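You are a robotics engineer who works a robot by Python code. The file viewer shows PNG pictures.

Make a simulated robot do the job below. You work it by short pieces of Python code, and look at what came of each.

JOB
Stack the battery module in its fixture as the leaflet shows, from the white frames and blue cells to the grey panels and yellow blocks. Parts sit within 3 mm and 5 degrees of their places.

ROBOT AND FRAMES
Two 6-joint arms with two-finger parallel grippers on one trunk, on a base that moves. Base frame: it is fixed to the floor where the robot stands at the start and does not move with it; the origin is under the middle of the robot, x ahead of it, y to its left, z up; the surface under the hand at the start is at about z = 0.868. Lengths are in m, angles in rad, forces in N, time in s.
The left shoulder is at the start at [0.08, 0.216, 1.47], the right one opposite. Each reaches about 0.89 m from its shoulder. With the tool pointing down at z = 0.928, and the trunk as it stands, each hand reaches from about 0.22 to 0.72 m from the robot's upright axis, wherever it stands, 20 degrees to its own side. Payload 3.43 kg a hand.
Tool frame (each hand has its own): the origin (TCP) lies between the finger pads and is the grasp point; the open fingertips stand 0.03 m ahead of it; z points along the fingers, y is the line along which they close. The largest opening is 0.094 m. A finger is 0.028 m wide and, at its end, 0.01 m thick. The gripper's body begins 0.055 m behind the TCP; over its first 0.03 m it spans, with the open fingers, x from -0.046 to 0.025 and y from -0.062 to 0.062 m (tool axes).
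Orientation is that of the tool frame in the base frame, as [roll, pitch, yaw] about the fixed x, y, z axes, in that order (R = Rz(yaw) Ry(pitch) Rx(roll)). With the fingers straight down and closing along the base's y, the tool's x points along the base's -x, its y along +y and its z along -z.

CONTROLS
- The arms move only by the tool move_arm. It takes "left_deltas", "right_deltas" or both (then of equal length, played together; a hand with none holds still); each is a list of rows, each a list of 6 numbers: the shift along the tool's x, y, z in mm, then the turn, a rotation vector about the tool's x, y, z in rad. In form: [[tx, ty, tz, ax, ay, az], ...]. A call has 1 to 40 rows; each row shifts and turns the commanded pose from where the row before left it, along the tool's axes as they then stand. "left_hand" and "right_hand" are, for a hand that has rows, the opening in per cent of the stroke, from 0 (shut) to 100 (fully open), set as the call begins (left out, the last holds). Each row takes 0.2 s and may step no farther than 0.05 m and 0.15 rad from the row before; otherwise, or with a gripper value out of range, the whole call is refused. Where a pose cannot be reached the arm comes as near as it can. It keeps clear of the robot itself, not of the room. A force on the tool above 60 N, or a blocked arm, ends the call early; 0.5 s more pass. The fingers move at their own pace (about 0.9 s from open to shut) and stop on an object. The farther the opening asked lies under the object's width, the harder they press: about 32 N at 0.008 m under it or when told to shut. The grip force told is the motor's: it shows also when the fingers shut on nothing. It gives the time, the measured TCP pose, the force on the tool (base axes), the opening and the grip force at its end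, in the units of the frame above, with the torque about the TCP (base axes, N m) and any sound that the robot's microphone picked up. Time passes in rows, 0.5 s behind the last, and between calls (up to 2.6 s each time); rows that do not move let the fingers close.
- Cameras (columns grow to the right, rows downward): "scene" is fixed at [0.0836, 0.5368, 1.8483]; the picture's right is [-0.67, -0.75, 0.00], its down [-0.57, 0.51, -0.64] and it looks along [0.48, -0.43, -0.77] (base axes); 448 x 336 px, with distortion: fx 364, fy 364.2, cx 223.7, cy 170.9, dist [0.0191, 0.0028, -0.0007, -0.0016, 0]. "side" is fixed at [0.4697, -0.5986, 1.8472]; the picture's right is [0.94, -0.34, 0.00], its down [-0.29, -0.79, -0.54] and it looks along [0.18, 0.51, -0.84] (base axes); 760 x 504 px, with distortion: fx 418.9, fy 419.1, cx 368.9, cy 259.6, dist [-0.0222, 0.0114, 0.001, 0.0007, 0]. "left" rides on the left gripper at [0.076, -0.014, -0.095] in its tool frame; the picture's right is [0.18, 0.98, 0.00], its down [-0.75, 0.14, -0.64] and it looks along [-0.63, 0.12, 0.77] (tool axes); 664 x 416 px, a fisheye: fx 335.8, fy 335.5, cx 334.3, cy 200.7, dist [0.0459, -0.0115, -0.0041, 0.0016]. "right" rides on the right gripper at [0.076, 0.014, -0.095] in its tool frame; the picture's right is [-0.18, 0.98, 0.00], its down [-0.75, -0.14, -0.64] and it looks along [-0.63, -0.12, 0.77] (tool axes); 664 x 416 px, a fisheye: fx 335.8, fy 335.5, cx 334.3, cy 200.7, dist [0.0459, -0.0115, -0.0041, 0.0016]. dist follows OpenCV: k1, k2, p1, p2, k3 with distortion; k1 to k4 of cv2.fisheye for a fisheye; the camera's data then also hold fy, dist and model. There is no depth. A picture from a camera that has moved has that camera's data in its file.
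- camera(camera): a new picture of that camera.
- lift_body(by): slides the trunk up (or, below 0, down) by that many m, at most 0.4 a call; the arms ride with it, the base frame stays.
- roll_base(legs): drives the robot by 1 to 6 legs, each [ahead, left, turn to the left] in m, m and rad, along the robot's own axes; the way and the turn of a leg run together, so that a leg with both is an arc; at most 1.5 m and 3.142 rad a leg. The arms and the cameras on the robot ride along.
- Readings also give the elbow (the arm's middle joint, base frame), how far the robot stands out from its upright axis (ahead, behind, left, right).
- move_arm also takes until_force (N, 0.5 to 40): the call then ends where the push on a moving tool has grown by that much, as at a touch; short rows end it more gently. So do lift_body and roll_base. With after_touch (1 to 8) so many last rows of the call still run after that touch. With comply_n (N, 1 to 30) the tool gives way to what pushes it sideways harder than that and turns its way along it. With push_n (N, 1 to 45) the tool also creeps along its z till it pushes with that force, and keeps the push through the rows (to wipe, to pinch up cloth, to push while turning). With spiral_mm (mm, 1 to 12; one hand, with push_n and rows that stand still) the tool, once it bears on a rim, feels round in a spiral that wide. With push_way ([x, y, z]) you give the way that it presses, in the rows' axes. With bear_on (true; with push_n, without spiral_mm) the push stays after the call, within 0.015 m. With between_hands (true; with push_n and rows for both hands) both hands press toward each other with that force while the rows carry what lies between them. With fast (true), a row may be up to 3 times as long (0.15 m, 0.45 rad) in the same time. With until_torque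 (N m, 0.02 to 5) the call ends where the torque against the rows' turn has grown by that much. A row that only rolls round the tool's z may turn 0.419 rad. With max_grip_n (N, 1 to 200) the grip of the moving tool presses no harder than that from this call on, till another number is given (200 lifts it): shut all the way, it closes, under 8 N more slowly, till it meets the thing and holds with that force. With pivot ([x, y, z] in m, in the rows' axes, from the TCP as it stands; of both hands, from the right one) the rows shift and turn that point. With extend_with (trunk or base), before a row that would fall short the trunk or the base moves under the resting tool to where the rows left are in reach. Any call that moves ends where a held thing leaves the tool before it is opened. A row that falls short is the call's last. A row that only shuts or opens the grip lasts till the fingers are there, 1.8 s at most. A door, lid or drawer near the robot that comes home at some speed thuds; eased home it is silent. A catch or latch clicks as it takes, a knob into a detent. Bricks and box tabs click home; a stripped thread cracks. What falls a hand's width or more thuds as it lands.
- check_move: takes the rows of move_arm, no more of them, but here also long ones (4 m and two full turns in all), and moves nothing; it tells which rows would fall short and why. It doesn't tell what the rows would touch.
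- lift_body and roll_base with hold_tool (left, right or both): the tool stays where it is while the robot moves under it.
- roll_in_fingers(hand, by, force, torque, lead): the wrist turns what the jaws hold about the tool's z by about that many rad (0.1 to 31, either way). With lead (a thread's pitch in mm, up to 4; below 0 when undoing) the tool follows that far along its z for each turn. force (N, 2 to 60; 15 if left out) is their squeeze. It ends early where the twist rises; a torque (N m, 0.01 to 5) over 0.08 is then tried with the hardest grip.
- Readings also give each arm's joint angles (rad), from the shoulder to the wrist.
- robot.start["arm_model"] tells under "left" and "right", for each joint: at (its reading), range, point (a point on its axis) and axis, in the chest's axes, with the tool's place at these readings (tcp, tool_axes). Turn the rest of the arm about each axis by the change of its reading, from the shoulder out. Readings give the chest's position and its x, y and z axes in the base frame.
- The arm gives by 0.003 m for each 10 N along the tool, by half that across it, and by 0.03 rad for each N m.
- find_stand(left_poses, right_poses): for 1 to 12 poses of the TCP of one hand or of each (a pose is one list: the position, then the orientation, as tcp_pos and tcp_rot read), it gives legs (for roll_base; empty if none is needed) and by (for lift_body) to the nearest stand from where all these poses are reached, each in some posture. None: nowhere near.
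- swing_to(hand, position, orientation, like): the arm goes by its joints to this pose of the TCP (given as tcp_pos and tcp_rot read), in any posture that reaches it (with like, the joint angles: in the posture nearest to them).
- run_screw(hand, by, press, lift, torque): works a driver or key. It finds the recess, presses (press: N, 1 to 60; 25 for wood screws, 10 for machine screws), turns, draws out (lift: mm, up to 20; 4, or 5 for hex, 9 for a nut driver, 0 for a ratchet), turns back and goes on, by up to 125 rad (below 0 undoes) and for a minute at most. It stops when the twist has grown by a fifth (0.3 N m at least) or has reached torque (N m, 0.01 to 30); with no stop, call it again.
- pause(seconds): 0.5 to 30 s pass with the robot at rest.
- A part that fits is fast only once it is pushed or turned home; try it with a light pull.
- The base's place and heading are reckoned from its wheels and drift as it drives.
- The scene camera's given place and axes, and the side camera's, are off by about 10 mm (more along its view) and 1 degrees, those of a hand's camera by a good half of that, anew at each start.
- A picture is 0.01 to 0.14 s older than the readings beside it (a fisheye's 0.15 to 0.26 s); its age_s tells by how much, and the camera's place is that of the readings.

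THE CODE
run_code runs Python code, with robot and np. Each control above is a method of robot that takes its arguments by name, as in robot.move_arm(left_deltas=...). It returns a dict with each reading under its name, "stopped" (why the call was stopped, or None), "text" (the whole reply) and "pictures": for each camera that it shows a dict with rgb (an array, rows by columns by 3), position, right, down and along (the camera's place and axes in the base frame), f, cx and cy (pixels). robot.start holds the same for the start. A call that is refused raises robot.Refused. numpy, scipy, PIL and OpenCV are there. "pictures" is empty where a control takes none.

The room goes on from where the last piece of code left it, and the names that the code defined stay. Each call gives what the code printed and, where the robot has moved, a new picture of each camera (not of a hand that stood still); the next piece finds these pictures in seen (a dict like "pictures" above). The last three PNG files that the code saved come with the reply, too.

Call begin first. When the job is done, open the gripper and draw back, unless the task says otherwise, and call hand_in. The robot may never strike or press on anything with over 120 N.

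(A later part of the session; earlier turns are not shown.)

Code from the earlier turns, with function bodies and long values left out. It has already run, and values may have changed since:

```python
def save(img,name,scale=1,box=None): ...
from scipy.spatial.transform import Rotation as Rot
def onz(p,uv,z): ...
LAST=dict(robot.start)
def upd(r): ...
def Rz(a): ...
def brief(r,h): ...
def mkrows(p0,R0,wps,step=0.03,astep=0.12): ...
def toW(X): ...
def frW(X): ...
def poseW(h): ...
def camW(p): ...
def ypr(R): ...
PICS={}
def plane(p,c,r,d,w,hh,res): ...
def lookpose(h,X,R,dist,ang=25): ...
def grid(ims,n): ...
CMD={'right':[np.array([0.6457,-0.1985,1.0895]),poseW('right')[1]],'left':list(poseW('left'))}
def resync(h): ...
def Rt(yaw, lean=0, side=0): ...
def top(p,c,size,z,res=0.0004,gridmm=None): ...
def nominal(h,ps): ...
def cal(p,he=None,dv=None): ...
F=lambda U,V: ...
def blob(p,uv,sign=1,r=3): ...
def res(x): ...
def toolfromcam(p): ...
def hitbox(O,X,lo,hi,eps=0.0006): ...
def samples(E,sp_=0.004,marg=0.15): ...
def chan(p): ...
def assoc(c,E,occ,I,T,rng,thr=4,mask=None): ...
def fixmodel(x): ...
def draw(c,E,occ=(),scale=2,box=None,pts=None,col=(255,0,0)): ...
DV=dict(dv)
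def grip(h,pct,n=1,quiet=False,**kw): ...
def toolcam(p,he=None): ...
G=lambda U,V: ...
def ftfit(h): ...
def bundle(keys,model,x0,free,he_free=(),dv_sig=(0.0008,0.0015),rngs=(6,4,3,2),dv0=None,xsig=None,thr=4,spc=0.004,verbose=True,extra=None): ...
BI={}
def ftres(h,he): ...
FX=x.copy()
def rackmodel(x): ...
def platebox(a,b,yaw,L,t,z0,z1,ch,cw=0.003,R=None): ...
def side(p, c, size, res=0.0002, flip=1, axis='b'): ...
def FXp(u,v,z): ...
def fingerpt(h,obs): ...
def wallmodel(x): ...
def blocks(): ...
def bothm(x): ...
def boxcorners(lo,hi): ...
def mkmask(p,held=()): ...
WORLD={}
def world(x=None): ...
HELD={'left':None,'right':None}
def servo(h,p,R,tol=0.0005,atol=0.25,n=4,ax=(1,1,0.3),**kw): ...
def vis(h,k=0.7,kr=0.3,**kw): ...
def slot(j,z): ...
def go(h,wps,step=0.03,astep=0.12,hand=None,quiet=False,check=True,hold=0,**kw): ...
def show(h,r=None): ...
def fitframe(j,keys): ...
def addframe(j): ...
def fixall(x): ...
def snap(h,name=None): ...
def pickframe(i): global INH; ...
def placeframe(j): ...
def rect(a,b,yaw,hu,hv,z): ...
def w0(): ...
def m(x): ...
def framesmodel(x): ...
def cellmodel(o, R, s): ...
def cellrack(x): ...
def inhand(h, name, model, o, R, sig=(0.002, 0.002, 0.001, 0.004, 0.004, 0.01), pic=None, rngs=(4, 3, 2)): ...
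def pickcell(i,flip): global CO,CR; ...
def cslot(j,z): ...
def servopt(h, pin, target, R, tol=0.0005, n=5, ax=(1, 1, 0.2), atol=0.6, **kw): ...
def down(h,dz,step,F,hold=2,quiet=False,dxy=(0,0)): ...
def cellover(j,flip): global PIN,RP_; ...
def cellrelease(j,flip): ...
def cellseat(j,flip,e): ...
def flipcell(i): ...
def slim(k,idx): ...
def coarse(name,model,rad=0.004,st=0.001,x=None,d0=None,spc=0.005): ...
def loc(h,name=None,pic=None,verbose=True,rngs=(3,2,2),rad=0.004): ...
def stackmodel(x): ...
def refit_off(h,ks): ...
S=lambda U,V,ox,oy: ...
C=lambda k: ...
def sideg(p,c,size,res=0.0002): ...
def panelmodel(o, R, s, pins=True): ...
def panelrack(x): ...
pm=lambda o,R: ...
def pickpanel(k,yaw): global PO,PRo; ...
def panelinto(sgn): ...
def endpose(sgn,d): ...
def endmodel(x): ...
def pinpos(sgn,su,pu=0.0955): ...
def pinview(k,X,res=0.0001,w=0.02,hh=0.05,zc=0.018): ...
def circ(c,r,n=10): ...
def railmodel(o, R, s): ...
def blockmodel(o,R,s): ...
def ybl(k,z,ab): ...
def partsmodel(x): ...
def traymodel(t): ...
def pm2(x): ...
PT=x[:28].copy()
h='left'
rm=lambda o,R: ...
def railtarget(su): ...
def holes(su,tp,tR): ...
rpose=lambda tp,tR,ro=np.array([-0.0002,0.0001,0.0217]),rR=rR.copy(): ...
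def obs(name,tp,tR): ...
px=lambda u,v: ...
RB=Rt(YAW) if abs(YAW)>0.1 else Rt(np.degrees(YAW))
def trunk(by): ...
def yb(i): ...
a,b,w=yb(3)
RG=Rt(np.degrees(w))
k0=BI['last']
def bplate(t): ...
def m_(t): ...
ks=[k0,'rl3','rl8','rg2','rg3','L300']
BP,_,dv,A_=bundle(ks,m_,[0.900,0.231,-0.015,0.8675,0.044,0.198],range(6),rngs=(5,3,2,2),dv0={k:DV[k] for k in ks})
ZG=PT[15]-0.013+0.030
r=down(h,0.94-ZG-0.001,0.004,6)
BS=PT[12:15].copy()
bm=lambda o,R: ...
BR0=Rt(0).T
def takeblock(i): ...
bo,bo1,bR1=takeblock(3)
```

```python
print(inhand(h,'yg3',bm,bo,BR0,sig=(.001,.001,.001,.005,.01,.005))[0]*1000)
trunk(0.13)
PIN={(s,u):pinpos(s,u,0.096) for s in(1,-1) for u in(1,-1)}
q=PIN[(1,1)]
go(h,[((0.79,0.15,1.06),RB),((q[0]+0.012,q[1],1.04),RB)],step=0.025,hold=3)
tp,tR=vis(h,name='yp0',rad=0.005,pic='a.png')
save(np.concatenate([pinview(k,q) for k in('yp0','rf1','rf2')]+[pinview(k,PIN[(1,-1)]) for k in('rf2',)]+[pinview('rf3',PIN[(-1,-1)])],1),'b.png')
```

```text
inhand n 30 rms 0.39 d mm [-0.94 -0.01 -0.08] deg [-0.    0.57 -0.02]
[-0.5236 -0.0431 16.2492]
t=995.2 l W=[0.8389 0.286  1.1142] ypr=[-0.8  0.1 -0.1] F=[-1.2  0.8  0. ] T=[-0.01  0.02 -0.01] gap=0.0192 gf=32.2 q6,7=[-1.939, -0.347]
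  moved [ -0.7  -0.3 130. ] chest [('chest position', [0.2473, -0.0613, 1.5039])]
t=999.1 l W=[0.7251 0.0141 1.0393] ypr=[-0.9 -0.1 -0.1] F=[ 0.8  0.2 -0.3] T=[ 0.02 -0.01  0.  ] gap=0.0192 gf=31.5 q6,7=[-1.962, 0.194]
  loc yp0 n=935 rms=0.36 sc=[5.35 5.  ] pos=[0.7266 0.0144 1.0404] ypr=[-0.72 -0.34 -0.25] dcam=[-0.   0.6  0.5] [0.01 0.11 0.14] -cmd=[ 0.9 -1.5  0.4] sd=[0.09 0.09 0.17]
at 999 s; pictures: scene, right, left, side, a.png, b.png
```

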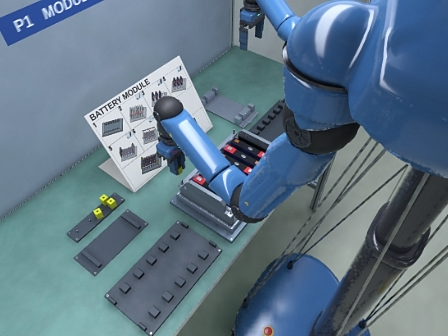

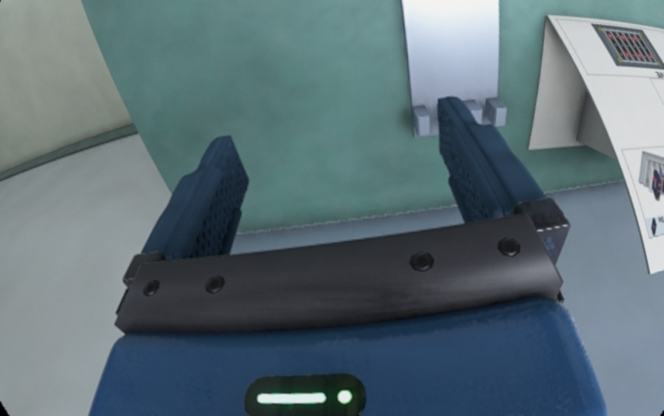

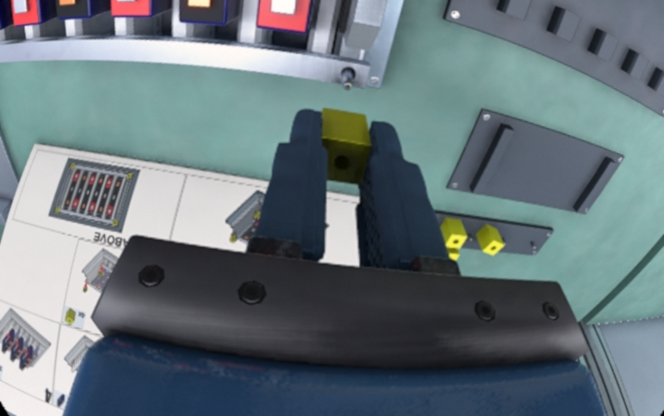

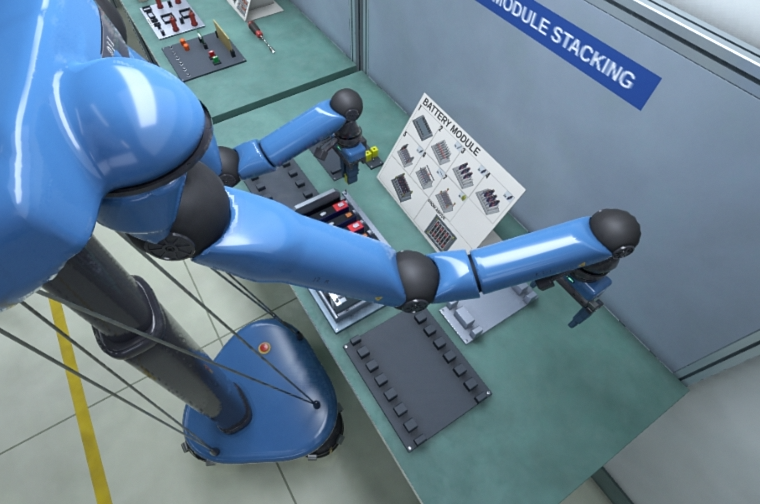

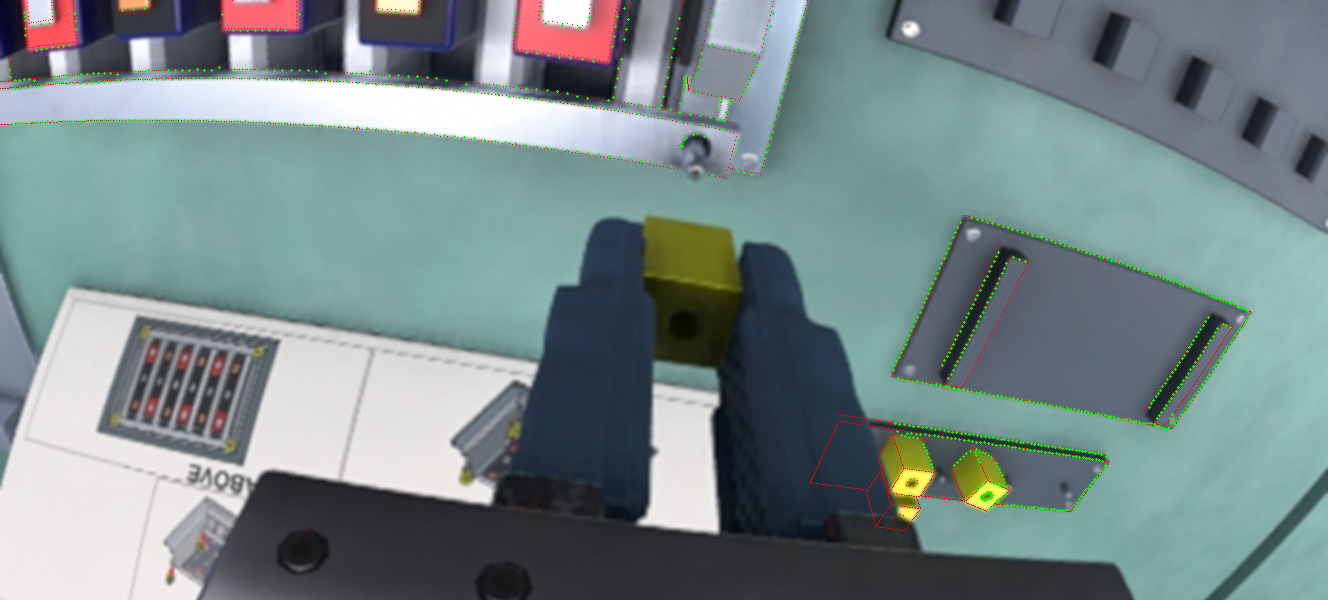

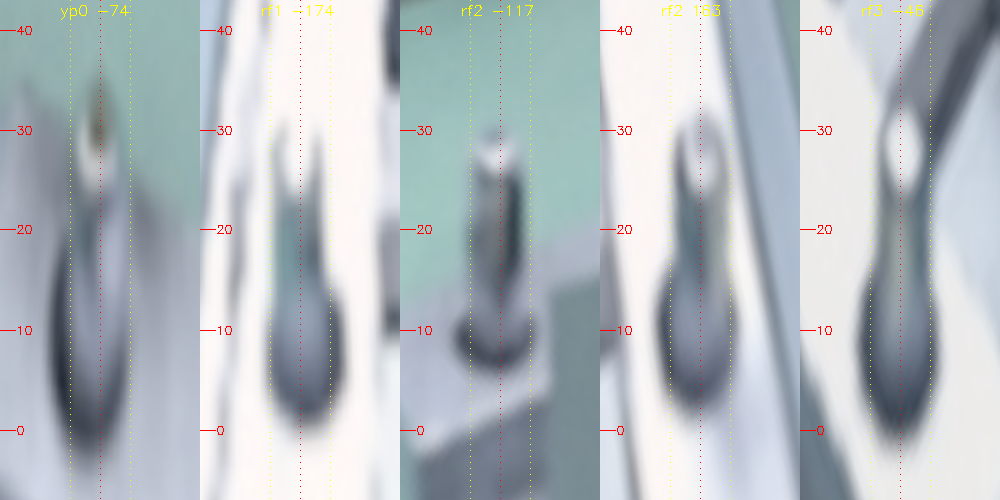

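```python
PIN[(1,1)]=PIN[(1,1)]+[0.0002,0.0003,0]; q=PIN[(1,1)]
ZR=0.9527
def blockover(q,bpt):
    go(h,[((q[0],q[1],1.024),RB)],step=0.008,hold=3,quiet=True)
    tp,tR,e=servopt(h,bpt,(q[0],q[1],0.977),RB,tol=0.00035,atol=0.45,ax=(1,1,0.2),n=7)
    return tp,tR,e
def blockstate(q,bpt,**kw):
    tp,tR=loc(h,verbose=False,**kw); e=tp+tR@bpt-[q[0],q[1],ZR]
    print('  bottom - seat (mm)',(e*1000).round(1),'ypr',np.degrees(ypr(tR)).round(2),'n',BI['n'][0],'F',toW(LAST[h+'_force']).round(1)); return e
bpt=bo1+bR1@[0,0,-BS[1]]
blockover(q,bpt)
r=down(h,0.013,0.001,4,hold=3)
e=blockstate(q,bpt)
```

```text
pt 0 e=[1.5 0.3 2.9] er=[-0.26  0.34  0.18] n=917 rms=0.40 sd=[0.08 0.07 0.09] F=[ 0.3  0.  -0.4]
  pt 1 e=[-0.1  0.6  0.5] er=[-0.26  0.33  0.18] n=896 rms=0.40 sd=[0.08 0.07 0.09] F=[-0.  -0.6 -0.4]
  pt 2 e=[0.2 0.5 0.2] er=[-0.27  0.31  0.18] n=898 rms=0.40 sd=[0.08 0.07 0.09] F=[ 0.7  0.8 -0.1]
  pt 3 e=[-0.3 -0.2 -0.2] er=[-0.26  0.33  0.19] n=888 rms=0.38 sd=[0.08 0.07 0.09] F=[ 0.1 -0.   0.8]
t=1006.5 l W=[0.7118 0.0158 1.0071] ypr=[-0.9 -0.1 -0.1] F=[-0.8  0.1 -0.9] T=[ 0.02 -0.04  0.  ] gap=0.0192 gf=31.9 q6,7=[-1.876, 0.195]
  bottom - seat (mm) [ 0.7 -0.2 11.3] ypr [-0.73 -0.2  -0.26] n 831 F [-0.8  0.1 -0.9]
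at 1007 s; pictures: scene, left, side
```

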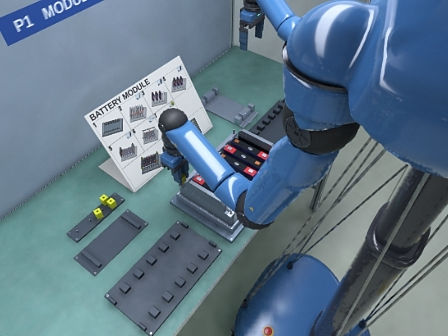

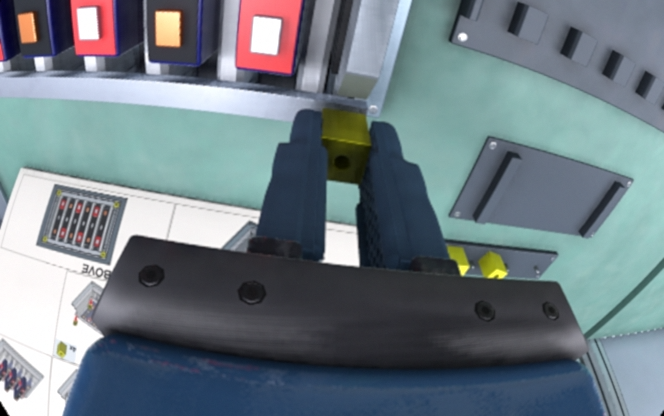

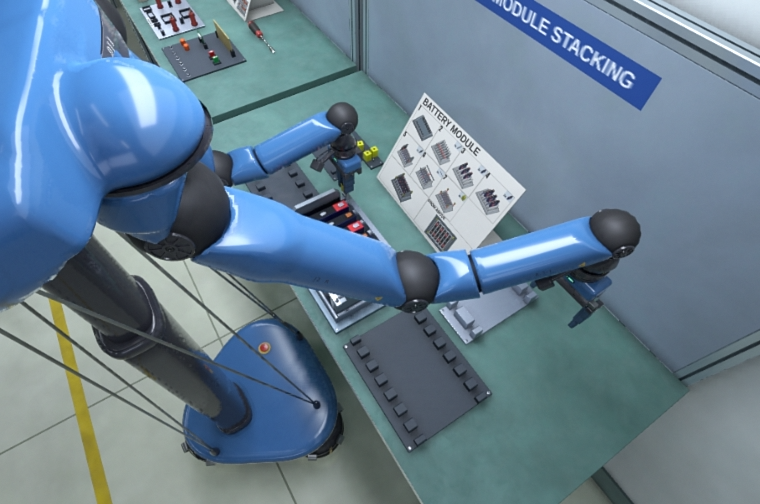

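```python
r=down(h,0.016,0.001,6,hold=3)
e=blockstate(q,bpt,name='ys3')
print(inhand(h,'ys3',bm,bo1,bR1,sig=(.001,.001,.001,.005,.01,.005),pic='a.png')[0]*1000)
show(h,upd(robot.pause(seconds=0.5)))
```

```text
t=1010.0 l W=[0.7124 0.0158 0.997 ] ypr=[-0.9 -0.   0.1] F=[-0.  -0.2  1.2] T=[ 0.03  0.   -0.01] gap=0.0192 gf=31.5 q6,7=[-1.841, 0.195] STOP: stopped in row 15 (left hand): touch | heard: snap
  bottom - seat (mm) [1.  0.1 0.4] ypr [-0.73 -0.07 -0.16] n 831 F [-0.  -0.2  1.2]
  inhand n 43 rms 0.33 d mm [-0.24  0.2   0.45] deg [-0.01  0.3   0.01]
[-0.7903  0.4777 16.8525]
t=1010.5 l W=[0.7124 0.0158 0.997 ] ypr=[-0.9 -0.   0.1] F=[-0.7 -0.3  2.2] T=[ 0.02 -0.02  0.03] gap=0.0192 gf=31.8 q6,7=[-1.841, 0.195]
at 1011 s; pictures: scene, left, side, a.png
```

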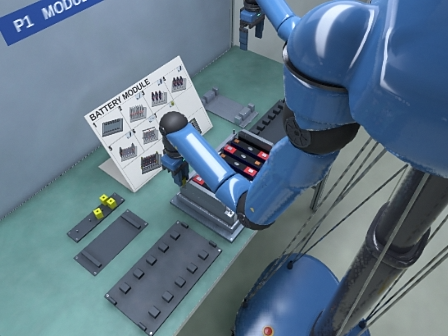

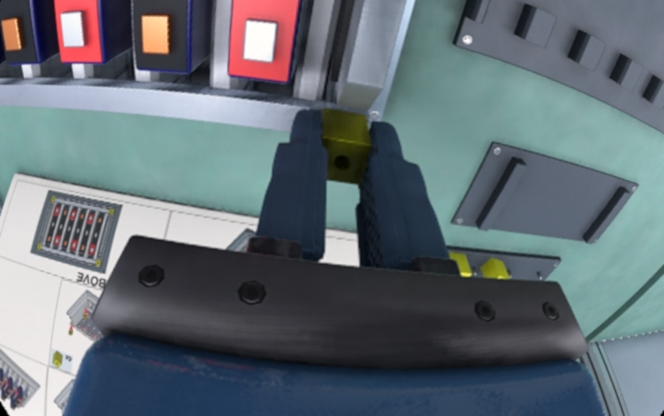

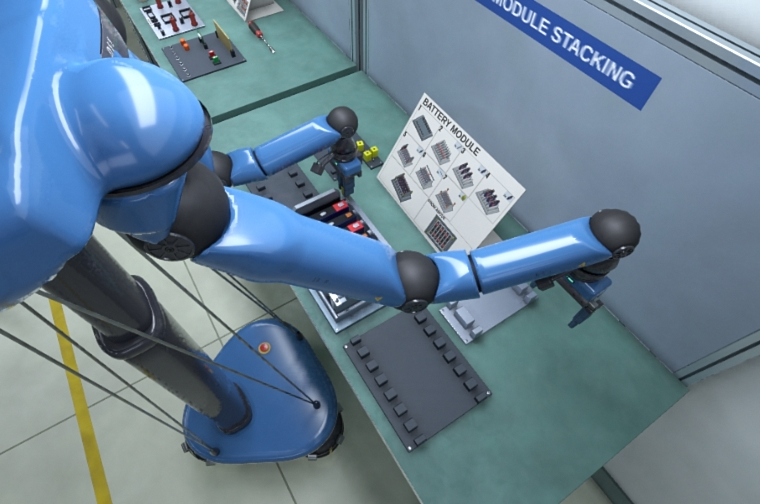

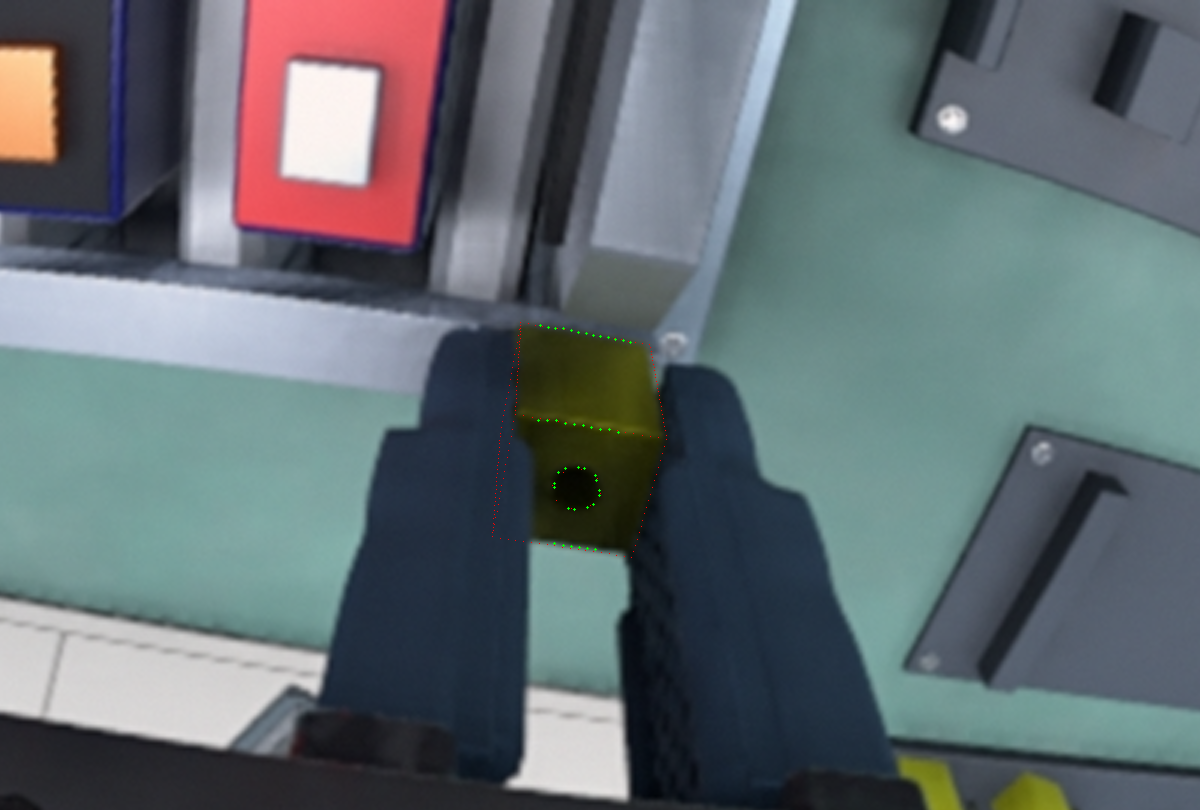

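```python
p0=CMD[h][0].copy()
r=down(h,-0.003,0.0005,3,hold=3)
e=blockstate(q,bpt)
show(h,upd(robot.pause(seconds=0.5)))
```

```text
t=1012.2 l W=[0.7121 0.0139 0.9968] ypr=[-0.9 -0.   0. ] F=[ 0.4 -0.2 -0.5] T=[0.04 0.01 0.  ] gap=0.0192 gf=31.5 q6,7=[-1.841, 0.197] STOP: stopped in row 6 (left hand): touch | heard: pop
  bottom - seat (mm) [ 0.6 -0.6  0.5] ypr [-0.78 -0.25 -0.15] n 833 F [ 0.4 -0.2 -0.5]
t=1012.8 l W=[0.7122 0.014  0.9969] ypr=[-0.9 -0.   0. ] F=[-0.6 -0.4 -0.4] T=[ 0.03 -0.01  0.  ] gap=0.0192 gf=32.0 q6,7=[-1.841, 0.197]
at 1013 s; pictures: scene, side
```

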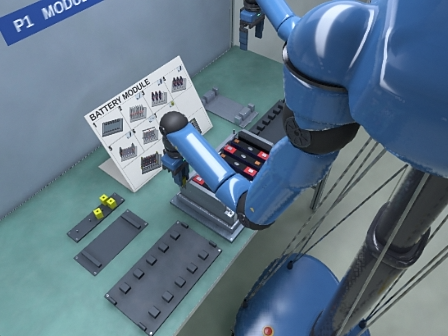

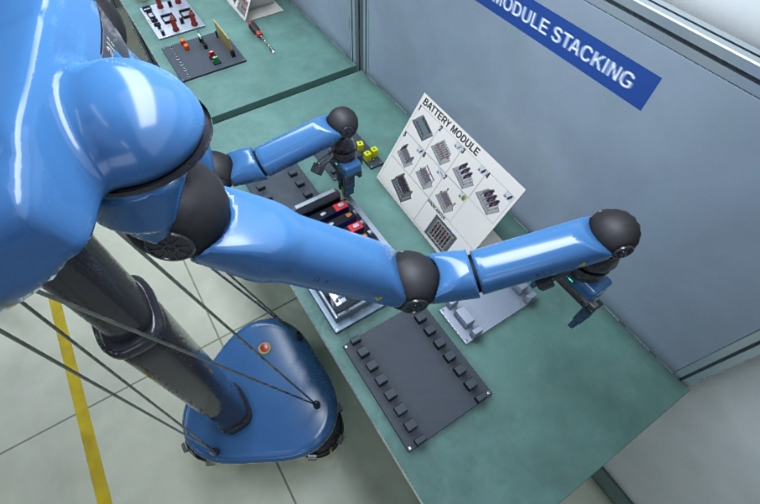

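```python
r=down(h,0.007,0.0007,6,hold=3)
e=blockstate(q,bpt)
show(h,upd(robot.pause(seconds=0.5)))
```

```text
t=1014.4 l W=[0.7122 0.0143 0.9964] ypr=[-0.9 -0.   0. ] F=[-0.1  0.   0.7] T=[0.01 0.01 0.  ] gap=0.0192 gf=32.3 q6,7=[-1.841, 0.197] STOP: stopped in row 6 (left hand): touch
  bottom - seat (mm) [ 0.7 -0.1  0. ] ypr [-0.77 -0.25 -0.14] n 816 F [-0.1  0.   0.7]
t=1014.9 l W=[0.7122 0.0143 0.9964] ypr=[-0.9 -0.   0. ] F=[-0.5 -0.4  1.4] T=[0.01 0.06 0.02] gap=0.0192 gf=32.2 q6,7=[-1.84, 0.197]
at 1015 s; pictures: scene, side
```

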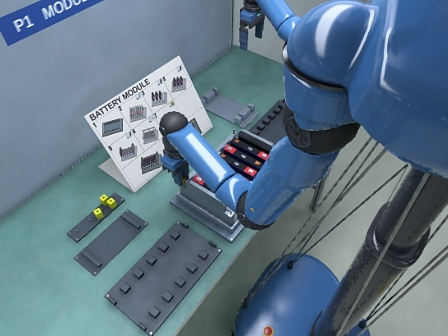

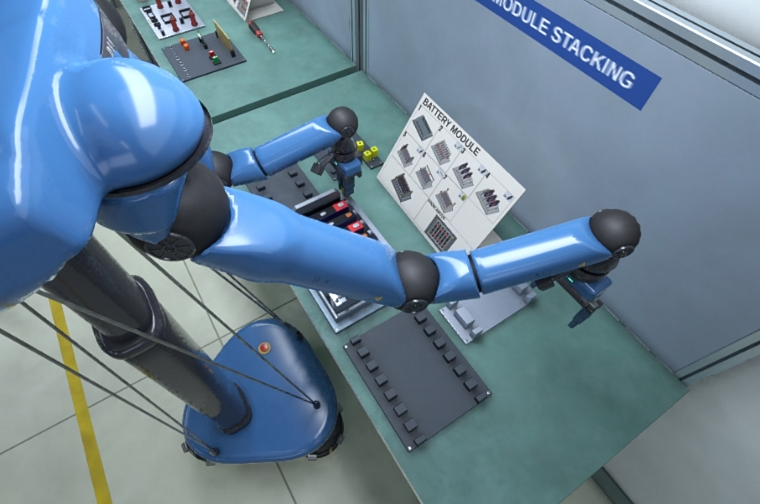

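```python
r=down(h,0.007,0.0007,10,hold=3)
e=blockstate(q,bpt)
if 'snap' not in r['text']:
    r=down(h,-0.008,0.001,6,hold=3); e=blockstate(q,bpt)
    if not r['stopped']:
        r=down(h,0.014,0.001,7,hold=3); e=blockstate(q,bpt)
show(h,upd(robot.pause(seconds=0.5)))
```

```text
t=1016.7 l W=[0.7126 0.0143 0.9964] ypr=[-0.9 -0.1  0. ] F=[-0.7  0.1  0.4] T=[ 0.    0.02 -0.03] gap=0.0192 gf=31.5 q6,7=[-1.84, 0.195] STOP: stopped in row 6 (left hand): touch
  bottom - seat (mm) [ 1.3 -0.3 -0. ] ypr [-0.78 -0.28 -0.17] n 827 F [-0.7  0.1  0.4]
t=1019.0 l W=[0.7121 0.0145 1.0033] ypr=[-0.9  0.1  0.1] F=[ 1.7  1.9 -0.1] T=[ 0.07 -0.05 -0.03] gap=0.0192 gf=32.1 q6,7=[-1.862, 0.199]
  bottom - seat (mm) [ 0.5 -0.7  7.5] ypr [-0.75 -0.06 -0.17] n 841 F [ 1.7  1.9 -0.1]
t=1022.0 l W=[0.7126 0.0141 0.9971] ypr=[-0.9  0.1  0. ] F=[ 1.2 -1.5  1.1] T=[-0.04 -0.09  0.03] gap=0.0192 gf=32.0 q6,7=[-1.841, 0.195] STOP: stopped in row 12 (left hand): touch | heard: snap
  bottom - seat (mm) [ 0.9 -0.3  0.5] ypr [-0.8  -0.13 -0.23] n 835 F [ 1.2 -1.5  1.1]
t=1022.5 l W=[0.7126 0.0141 0.9971] ypr=[-0.9  0.1  0. ] F=[ 2.3 -0.8  1.2] T=[-0.02 -0.11  0.02] gap=0.0192 gf=32.2 q6,7=[-1.84, 0.197]
at 1023 s; pictures: scene, side
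```

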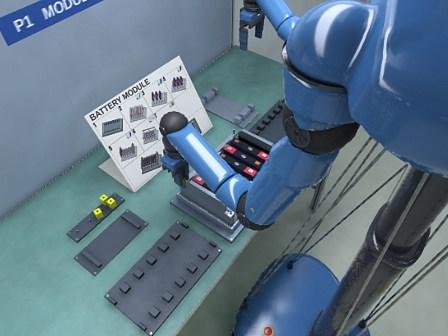

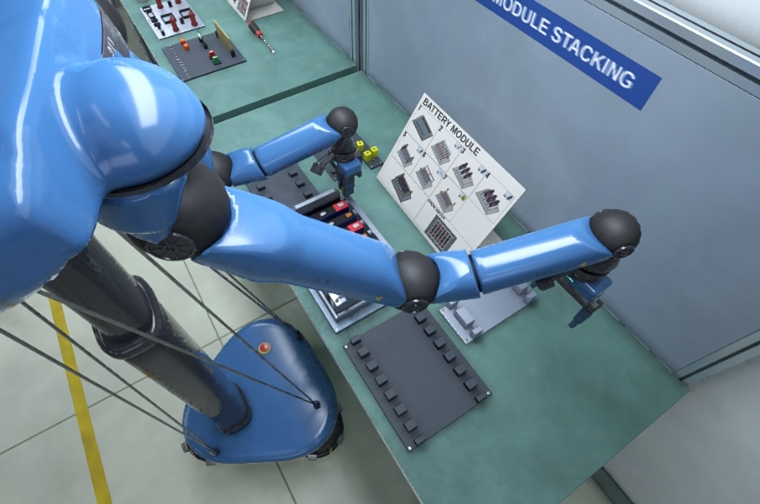

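```python
def blockleave(q,nm):
    r=grip(h,30,3)
    r=down(h,-0.028,0.003,5,hold=2)
    HELD[h]=None
    p=CMD[h][0]; go(h,[((p[0],p[1],1.036),RB)],step=0.02,hold=2,quiet=True)
    grip(h,60,2,quiet=True)
    tp,tR=vis(h,name=nm,verbose=False)
    def m(x):
        E,occ=world(); e,o=blockmodel(np.array([x[0],x[1],x[2]]),Rz(x[3]),BS); return np.concatenate([E,e]),occ+o
    x0=np.array([q[0],q[1],ZR+BS[1],FX[2]])
    x,_,dv,A_=bundle([nm],m,x0,range(4),rngs=(4,3,2),dv0={nm:DV[nm]},xsig=[.003,.003,.001,.1],verbose=False,spc=0.002)
    print('  block - nominal: mm',((x-x0)[:3]*1000).round(1),'deg %.1f'%np.degrees(x[3]-x0[3]))
    E,occ=m(x); save(draw(cal(PICS[nm],None,dv[nm]),E,occ,3,(150,0,550,250)),'a.png')
    WORLD['b'+nm]=blockmodel(x[:3],Rz(x[3]),BS); return x
BL={}
BL[(1,1)]=blockleave(q,'yd3')
```

```text
t=1023.7 l W=[0.7114 0.0153 0.9948] ypr=[-0.9 -0.3  0.3] F=[ 0.5  0.4 -0.3] T=[-0.   -0.01 -0.01] gap=0.0282 gf=0.2 q6,7=[-1.845, 0.199]
t=1026.6 l W=[0.7118 0.015  1.0233] ypr=[-0.9 -0.2  0.3] F=[ 0.7 -0.4  0.8] T=[-0.01 -0.02 -0.01] gap=0.0282 gf=0.0 q6,7=[-1.925, 0.201]
  block - nominal: mm [ 1.1 -0.4 -0.5] deg 0.2
at 1028 s; pictures: scene, left, side, a.png
```

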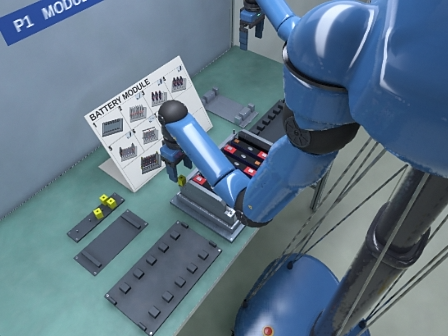

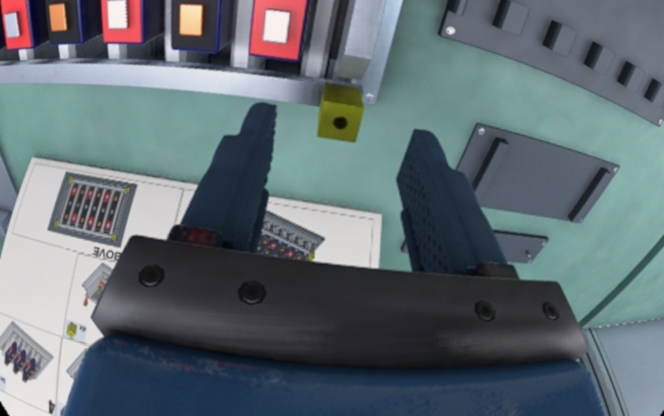

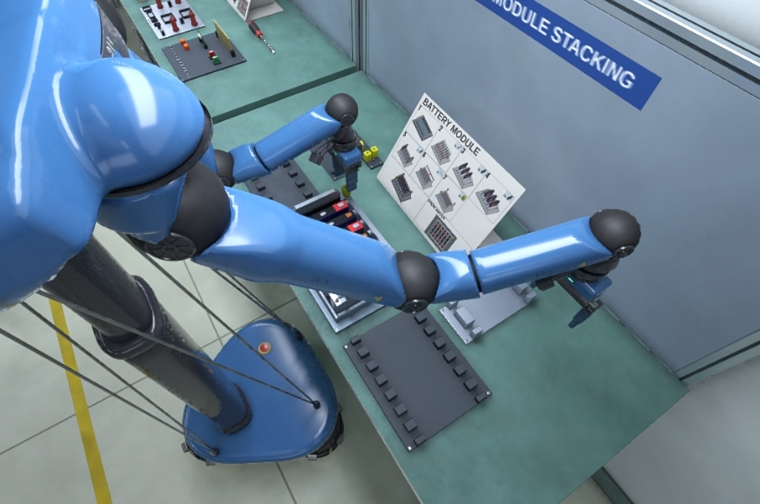

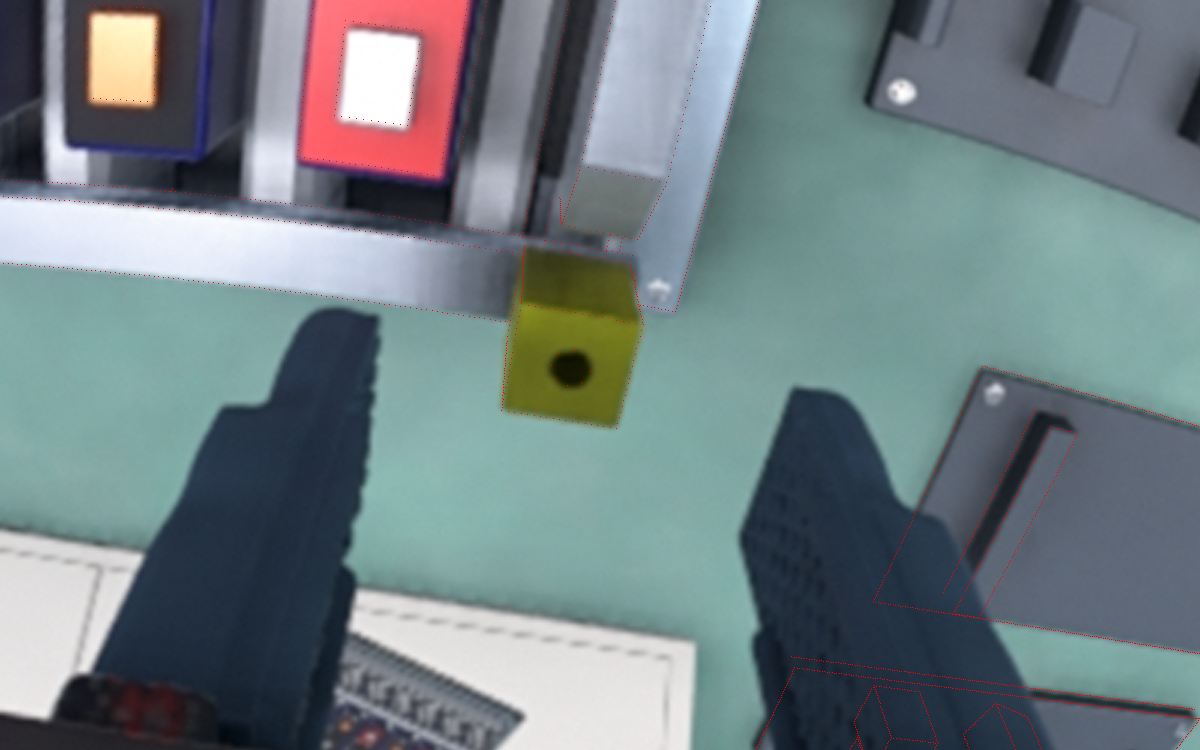

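```python
def toblock(i,start=()):
    go(h,list(start)+[((0.79,0.20,1.06),RB),((0.84,0.24,1.11),RB)],step=0.03,hold=1,hand=36,quiet=True)
    trunk(-0.13)
    vis(h,rad=0.005,verbose=False)
    a,b,w=yb(i); RG=Rt(np.degrees(w))
    go(h,[((a,b,0.97),RG),((a,b,0.945),RG)],step=0.02,hold=3)
    tp,tR=servo(h,(a,b,0.94),RG,tol=0.0006,atol=0.35,rad=0.005)
    t=robot.check_move(left_deltas=[[0,0,30,0,0,0]])['text']; assert 'every row' in t,t
    r=down(h,0.94-ZG-0.001,0.004,6)
    assert not r['stopped']
    tp,tR=servo(h,(a,b,ZG),RG,tol=0.0006,atol=0.35,ax=(1,1,0.5),pic='a.png',n=3)
toblock(2)
```

```text
t=1033.1 l W=[0.8393 0.238  0.9781] ypr=[-0.9 -0.  -0.3] F=[ 0.1 -0.3  0.6] T=[ 0.01 -0.02  0.  ] gap=0.0343 gf=0.1 q6,7=[-1.953, -0.267]
  moved [   0.8    0.1 -129.4] chest [('chest position', [0.2482, -0.0624, 1.3754])]
t=1035.2 l W=[0.8931 0.2269 0.9454] ypr=[-17.4  -0.4   0.1] F=[ 0.3 -0.3 -0.2] T=[-0.01 -0.01  0.01] gap=0.0343 gf=0.0 q6,7=[-1.73, -0.513]
  servo 0 e=[ 1.2 -0.2  6.3] er=[ 0.23  0.26 -0.09] n=419 rms=0.26 sd=[0.08 0.08 0.13]
  servo 1 e=[ 0.6 -0.9  1. ] er=[ 0.31  0.27 -0.04] n=429 rms=0.25 sd=[0.07 0.07 0.12]
  servo 2 e=[-0.   0.   0.1] er=[ 0.26 -0.14 -0.04] n=428 rms=0.26 sd=[0.07 0.07 0.12]
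t=1039.1 l W=[0.8918 0.2253 0.9113] ypr=[-17.5   0.2   0.1] F=[-0.4  0.9  0.2] T=[-0.   -0.01 -0.05] gap=0.0343 gf=0.1 q6,7=[-1.616, -0.513]
  servo 0 e=[ 0.4 -0.6 -0.8] er=[ 0.2  -0.21 -0.06] n=421 rms=0.29 sd=[0.05 0.06 0.09]
at 1039 s; pictures: scene, right, left, side, a.png
```

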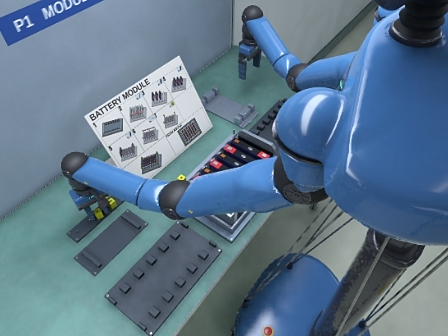

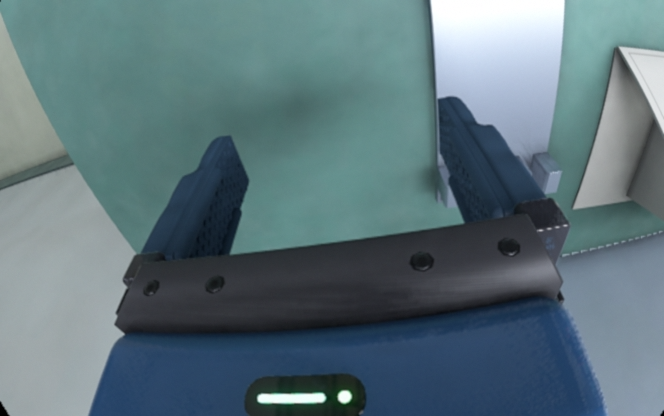

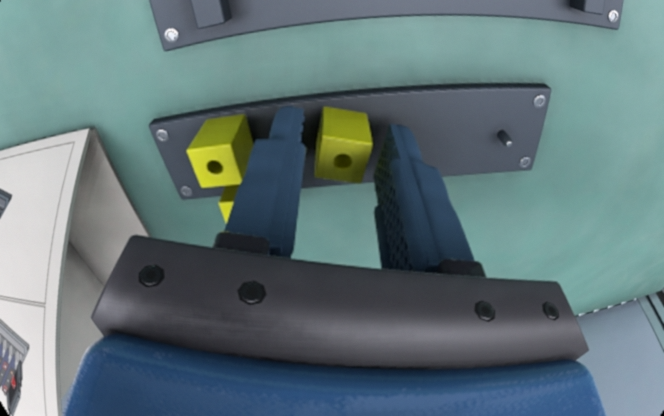

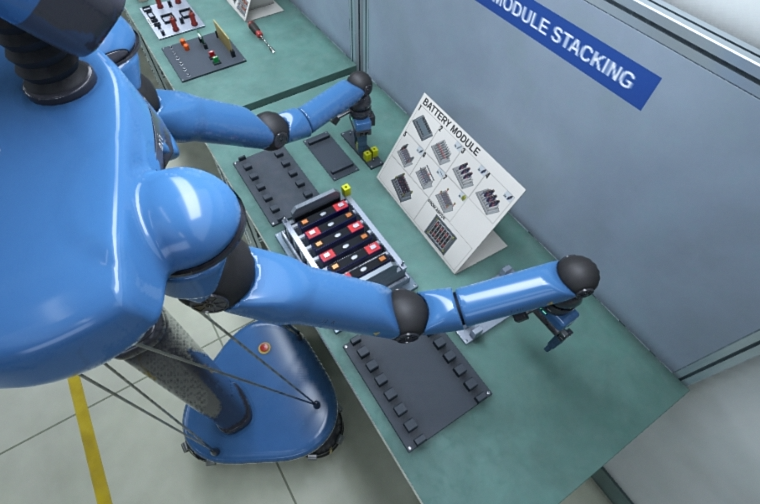

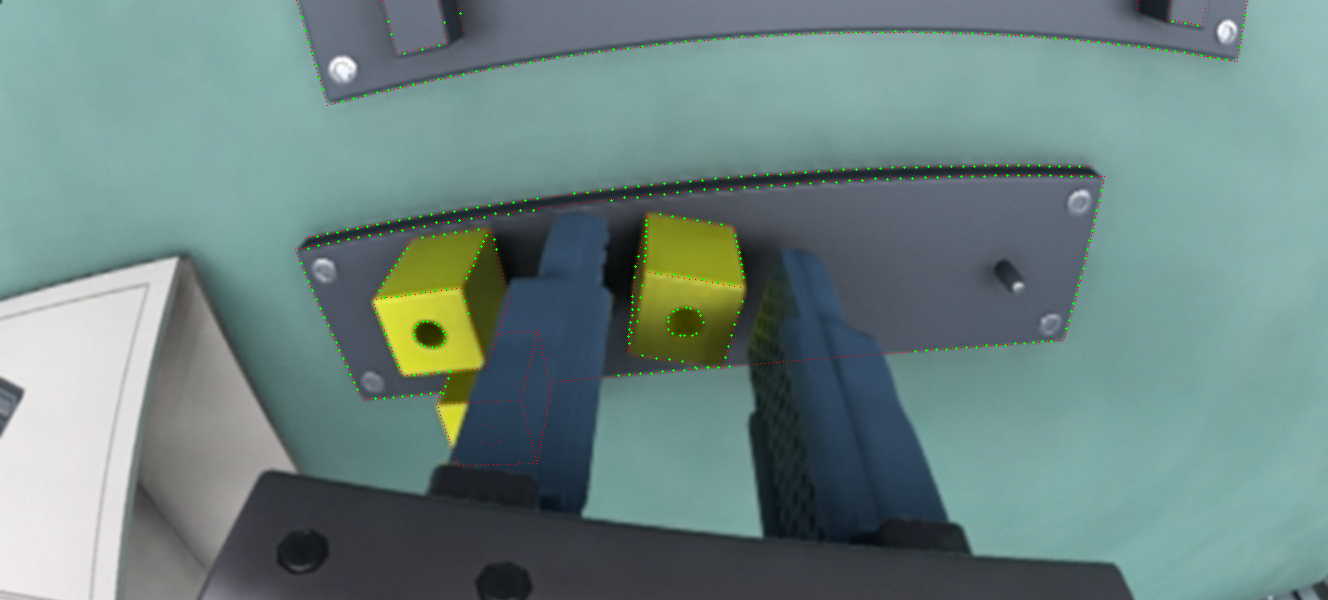

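```python
bo,bo1,bR1=takeblock(2)
trunk(0.13)
q=PIN[(-1,1)]
go(h,[((0.79,0.15,1.06),RB),((0.755,0.05,1.05),RB),((0.745,-0.2,1.05),RB),((q[0]+0.012,q[1],1.04),RB)],step=0.025,hold=3)
tp,tR=vis(h,name='yp1',rad=0.005,pic='c.png')
DV['ro2']=DV['ro0']
save(np.concatenate([pinview(k,q) for k in('yp1','ro2')],1),'b.png')
```

```text
t=1041.2 l W=[0.8916 0.2253 0.9117] ypr=[-17.5   0.2   0.1] F=[0.2 0.9 0.4] T=[-0.05  0.02 -0.03] gap=0.0194 gf=32.1 q6,7=[-1.618, -0.513]
  loc yg2 n=389 rms=0.28 sc=[5.07 4.66] pos=[0.8926 0.2261 0.9107] ypr=[-17.43   0.12   0.23] dcam=[-0.1 -0.  -1. ] [0.   0.01 0.03] -cmd=[-0.  -0.2 -0.8] sd=[0.05 0.08 0.1 ]
  at grasp [ 0.5  0.4 15.9] [ 0.23  0.12 -0.06]
t=1044.7 l W=[0.8383 0.2267 0.9842] ypr=[-0.8 -0.1 -0. ] F=[ 1.  -0.4 -0.2] T=[ 0.03 -0.02 -0.03] gap=0.0194 gf=32.5 q6,7=[-1.977, -0.246]
  loc yl2 n=437 rms=0.25 sc=[5.75 5.38] pos=[0.8381 0.2267 0.9845] ypr=[-0.77  0.04 -0.08] dcam=[-1.3  0.5 -0.2] [-0.02  0.    0.09] -cmd=[-1.9  0.4 -0.5] sd=[0.12 0.11 0.11]
  inhand n 40 rms 0.37 d mm [-0.98 -0.15  0.65] deg [ 0.02  0.17 -0.04]
  in hand [-0.5  0.3 16.6] bottom [-0.4  0.3 44.1]
t=1046.9 l W=[0.8388 0.2268 1.1137] ypr=[-0.8 -0.1 -0. ] F=[-0.   0.3  0.1] T=[-0.01 -0.02  0.01] gap=0.0194 gf=32.3 q6,7=[-1.976, -0.246]
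  moved [  0.4   0.1 130. ] chest [('chest position', [0.2478, -0.0628, 1.5049])]
t=1052.8 l W=[ 0.7197 -0.2666  1.0396] ypr=[-0.8 -0.1 -0. ] F=[ 0.1 -0.8 -0.3] T=[-0.03 -0.03 -0.01] gap=0.0194 gf=31.9 q6,7=[-1.749, 0.716]
  loc yp1 n=835 rms=0.44 sc=[5.75 5.46] pos=[ 0.7223 -0.2668  1.0393] ypr=[-0.88 -0.09 -0.12] dcam=[ 1.8 -1.2 -0.6] [0.   0.07 0.03] -cmd=[ 0.3  0.4 -0.7] sd=[0.09 0.08 0.15]
at 1053 s; pictures: scene, right, left, side, a.png, c.png, b.png
```

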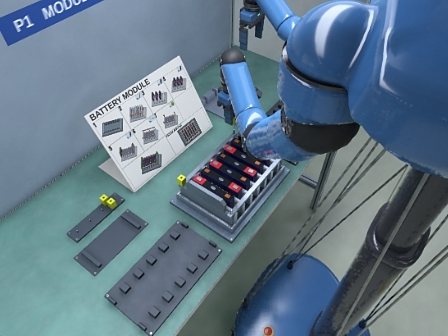

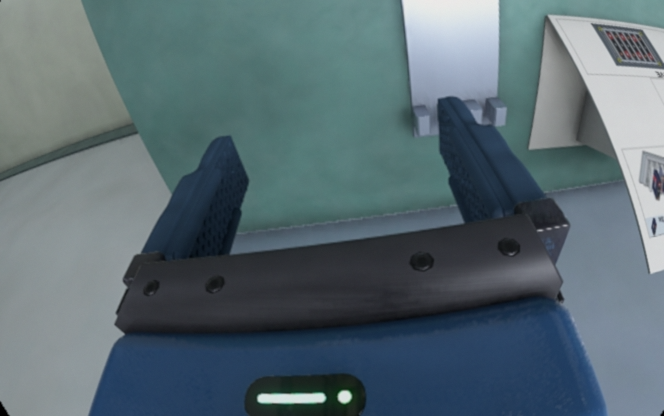

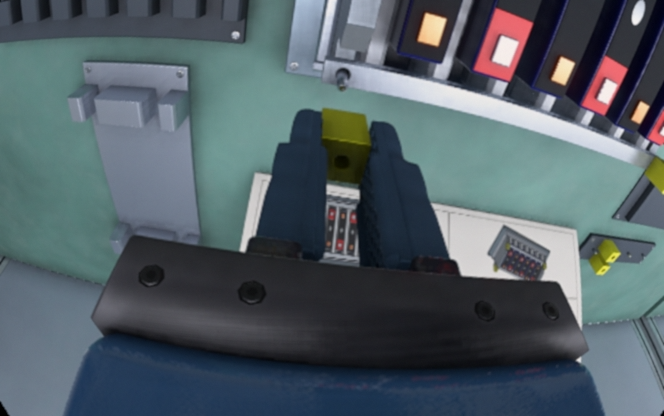

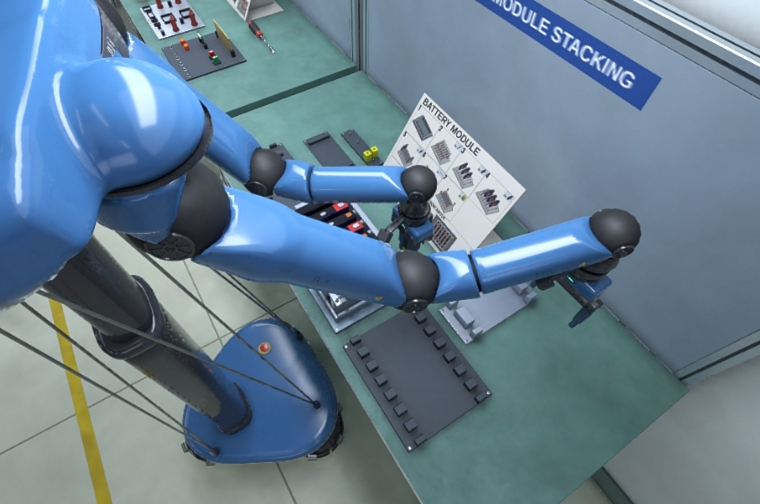

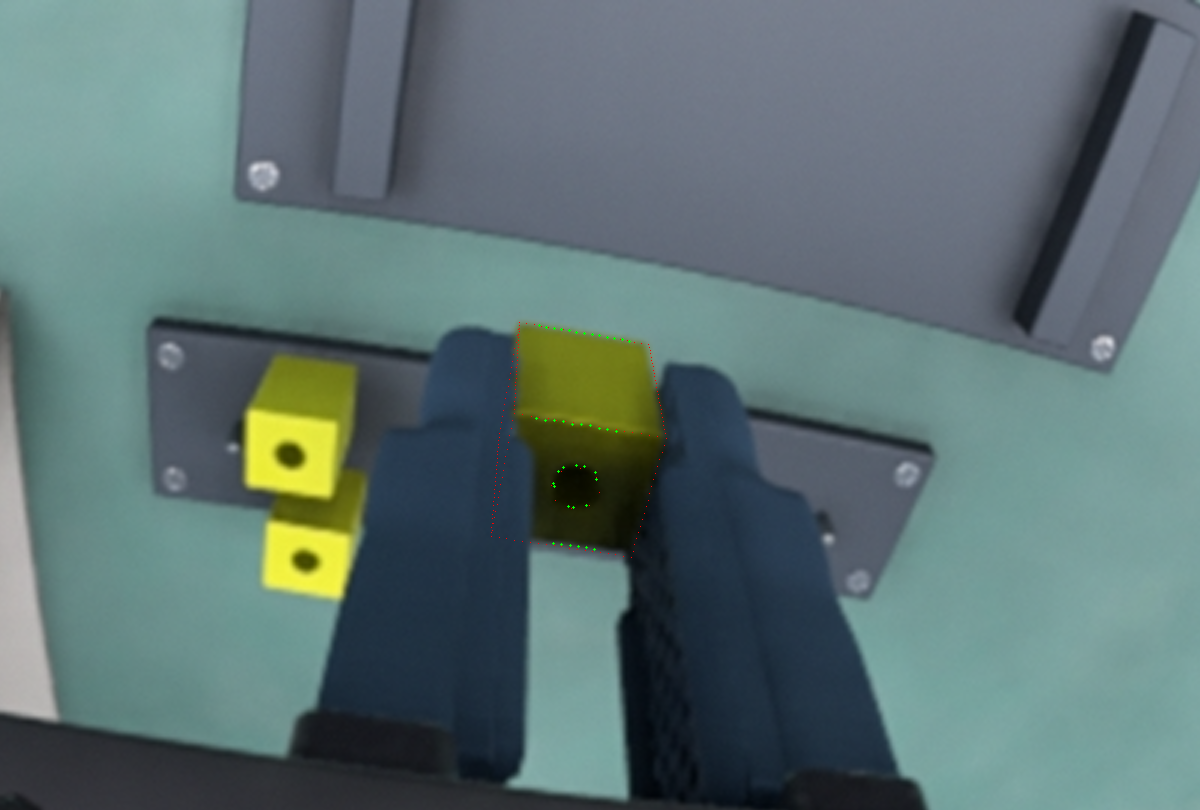

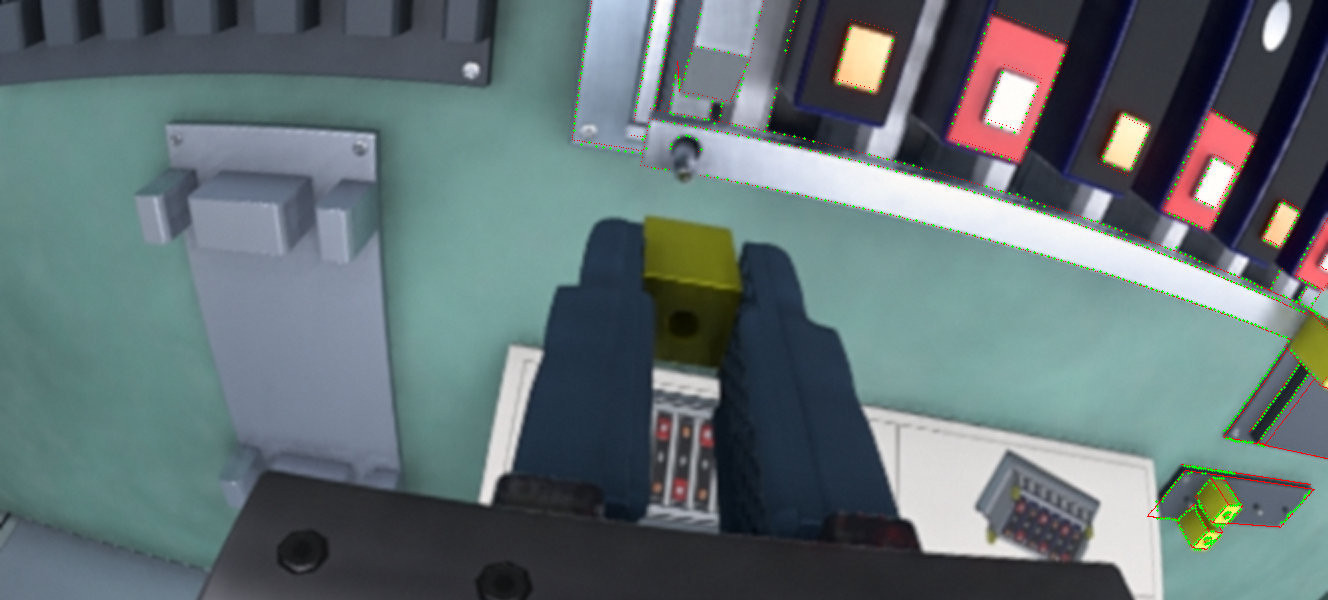

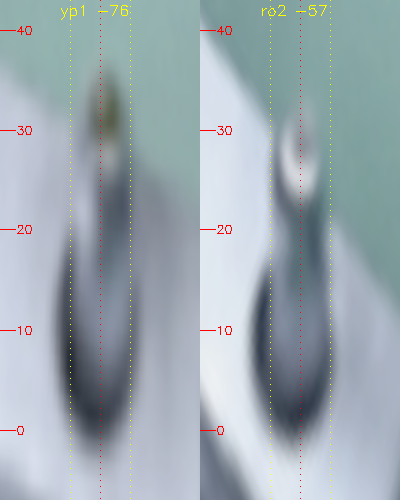

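```python
PIN[(-1,1)]=PIN[(-1,1)]+[0.0002,-0.0003,0]; q=PIN[(-1,1)]
def blockset(q):
    bpt=bo1+bR1@[0,0,-BS[1]]
    blockover(q,bpt)
    r=down(h,0.013,0.001,4,hold=3)
    e=blockstate(q,bpt)
    if r['stopped']: return False
    r=down(h,0.016,0.001,6.5,hold=3)
    e=blockstate(q,bpt)
    return 'snap' in r['text'] and 'pop' not in r['text'] and abs(e[2])<0.0015
ok=blockset(q); print(ok)
if ok: BL[(-1,1)]=blockleave(q,'yd2')
```

```text
pt 0 e=[ 1.6 -0.2  2. ] er=[-0.14  0.07  0.05] n=823 rms=0.46 sd=[0.09 0.07 0.13] F=[-0.   0.9 -0.5]
  pt 1 e=[0.1 0.2 0.4] er=[-0.15  0.1   0.06] n=821 rms=0.45 sd=[0.09 0.07 0.13] F=[ 1.  -0.2 -0.5]
t=1057.8 l W=[ 0.708  -0.2667  1.0149] ypr=[-0.8 -0.1 -0. ] F=[1.  0.3 0.1] T=[-0.02 -0.02  0.02] gap=0.0194 gf=32.2 q6,7=[-1.696, 0.731] STOP: stopped in row 11 (left hand): touch
  bottom - seat (mm) [-0.   0.5 18. ] ypr [-0.81 -0.04 -0.16] n 802 F [1.  0.3 0.1]
False
at 1058 s; pictures: scene, left, side
```

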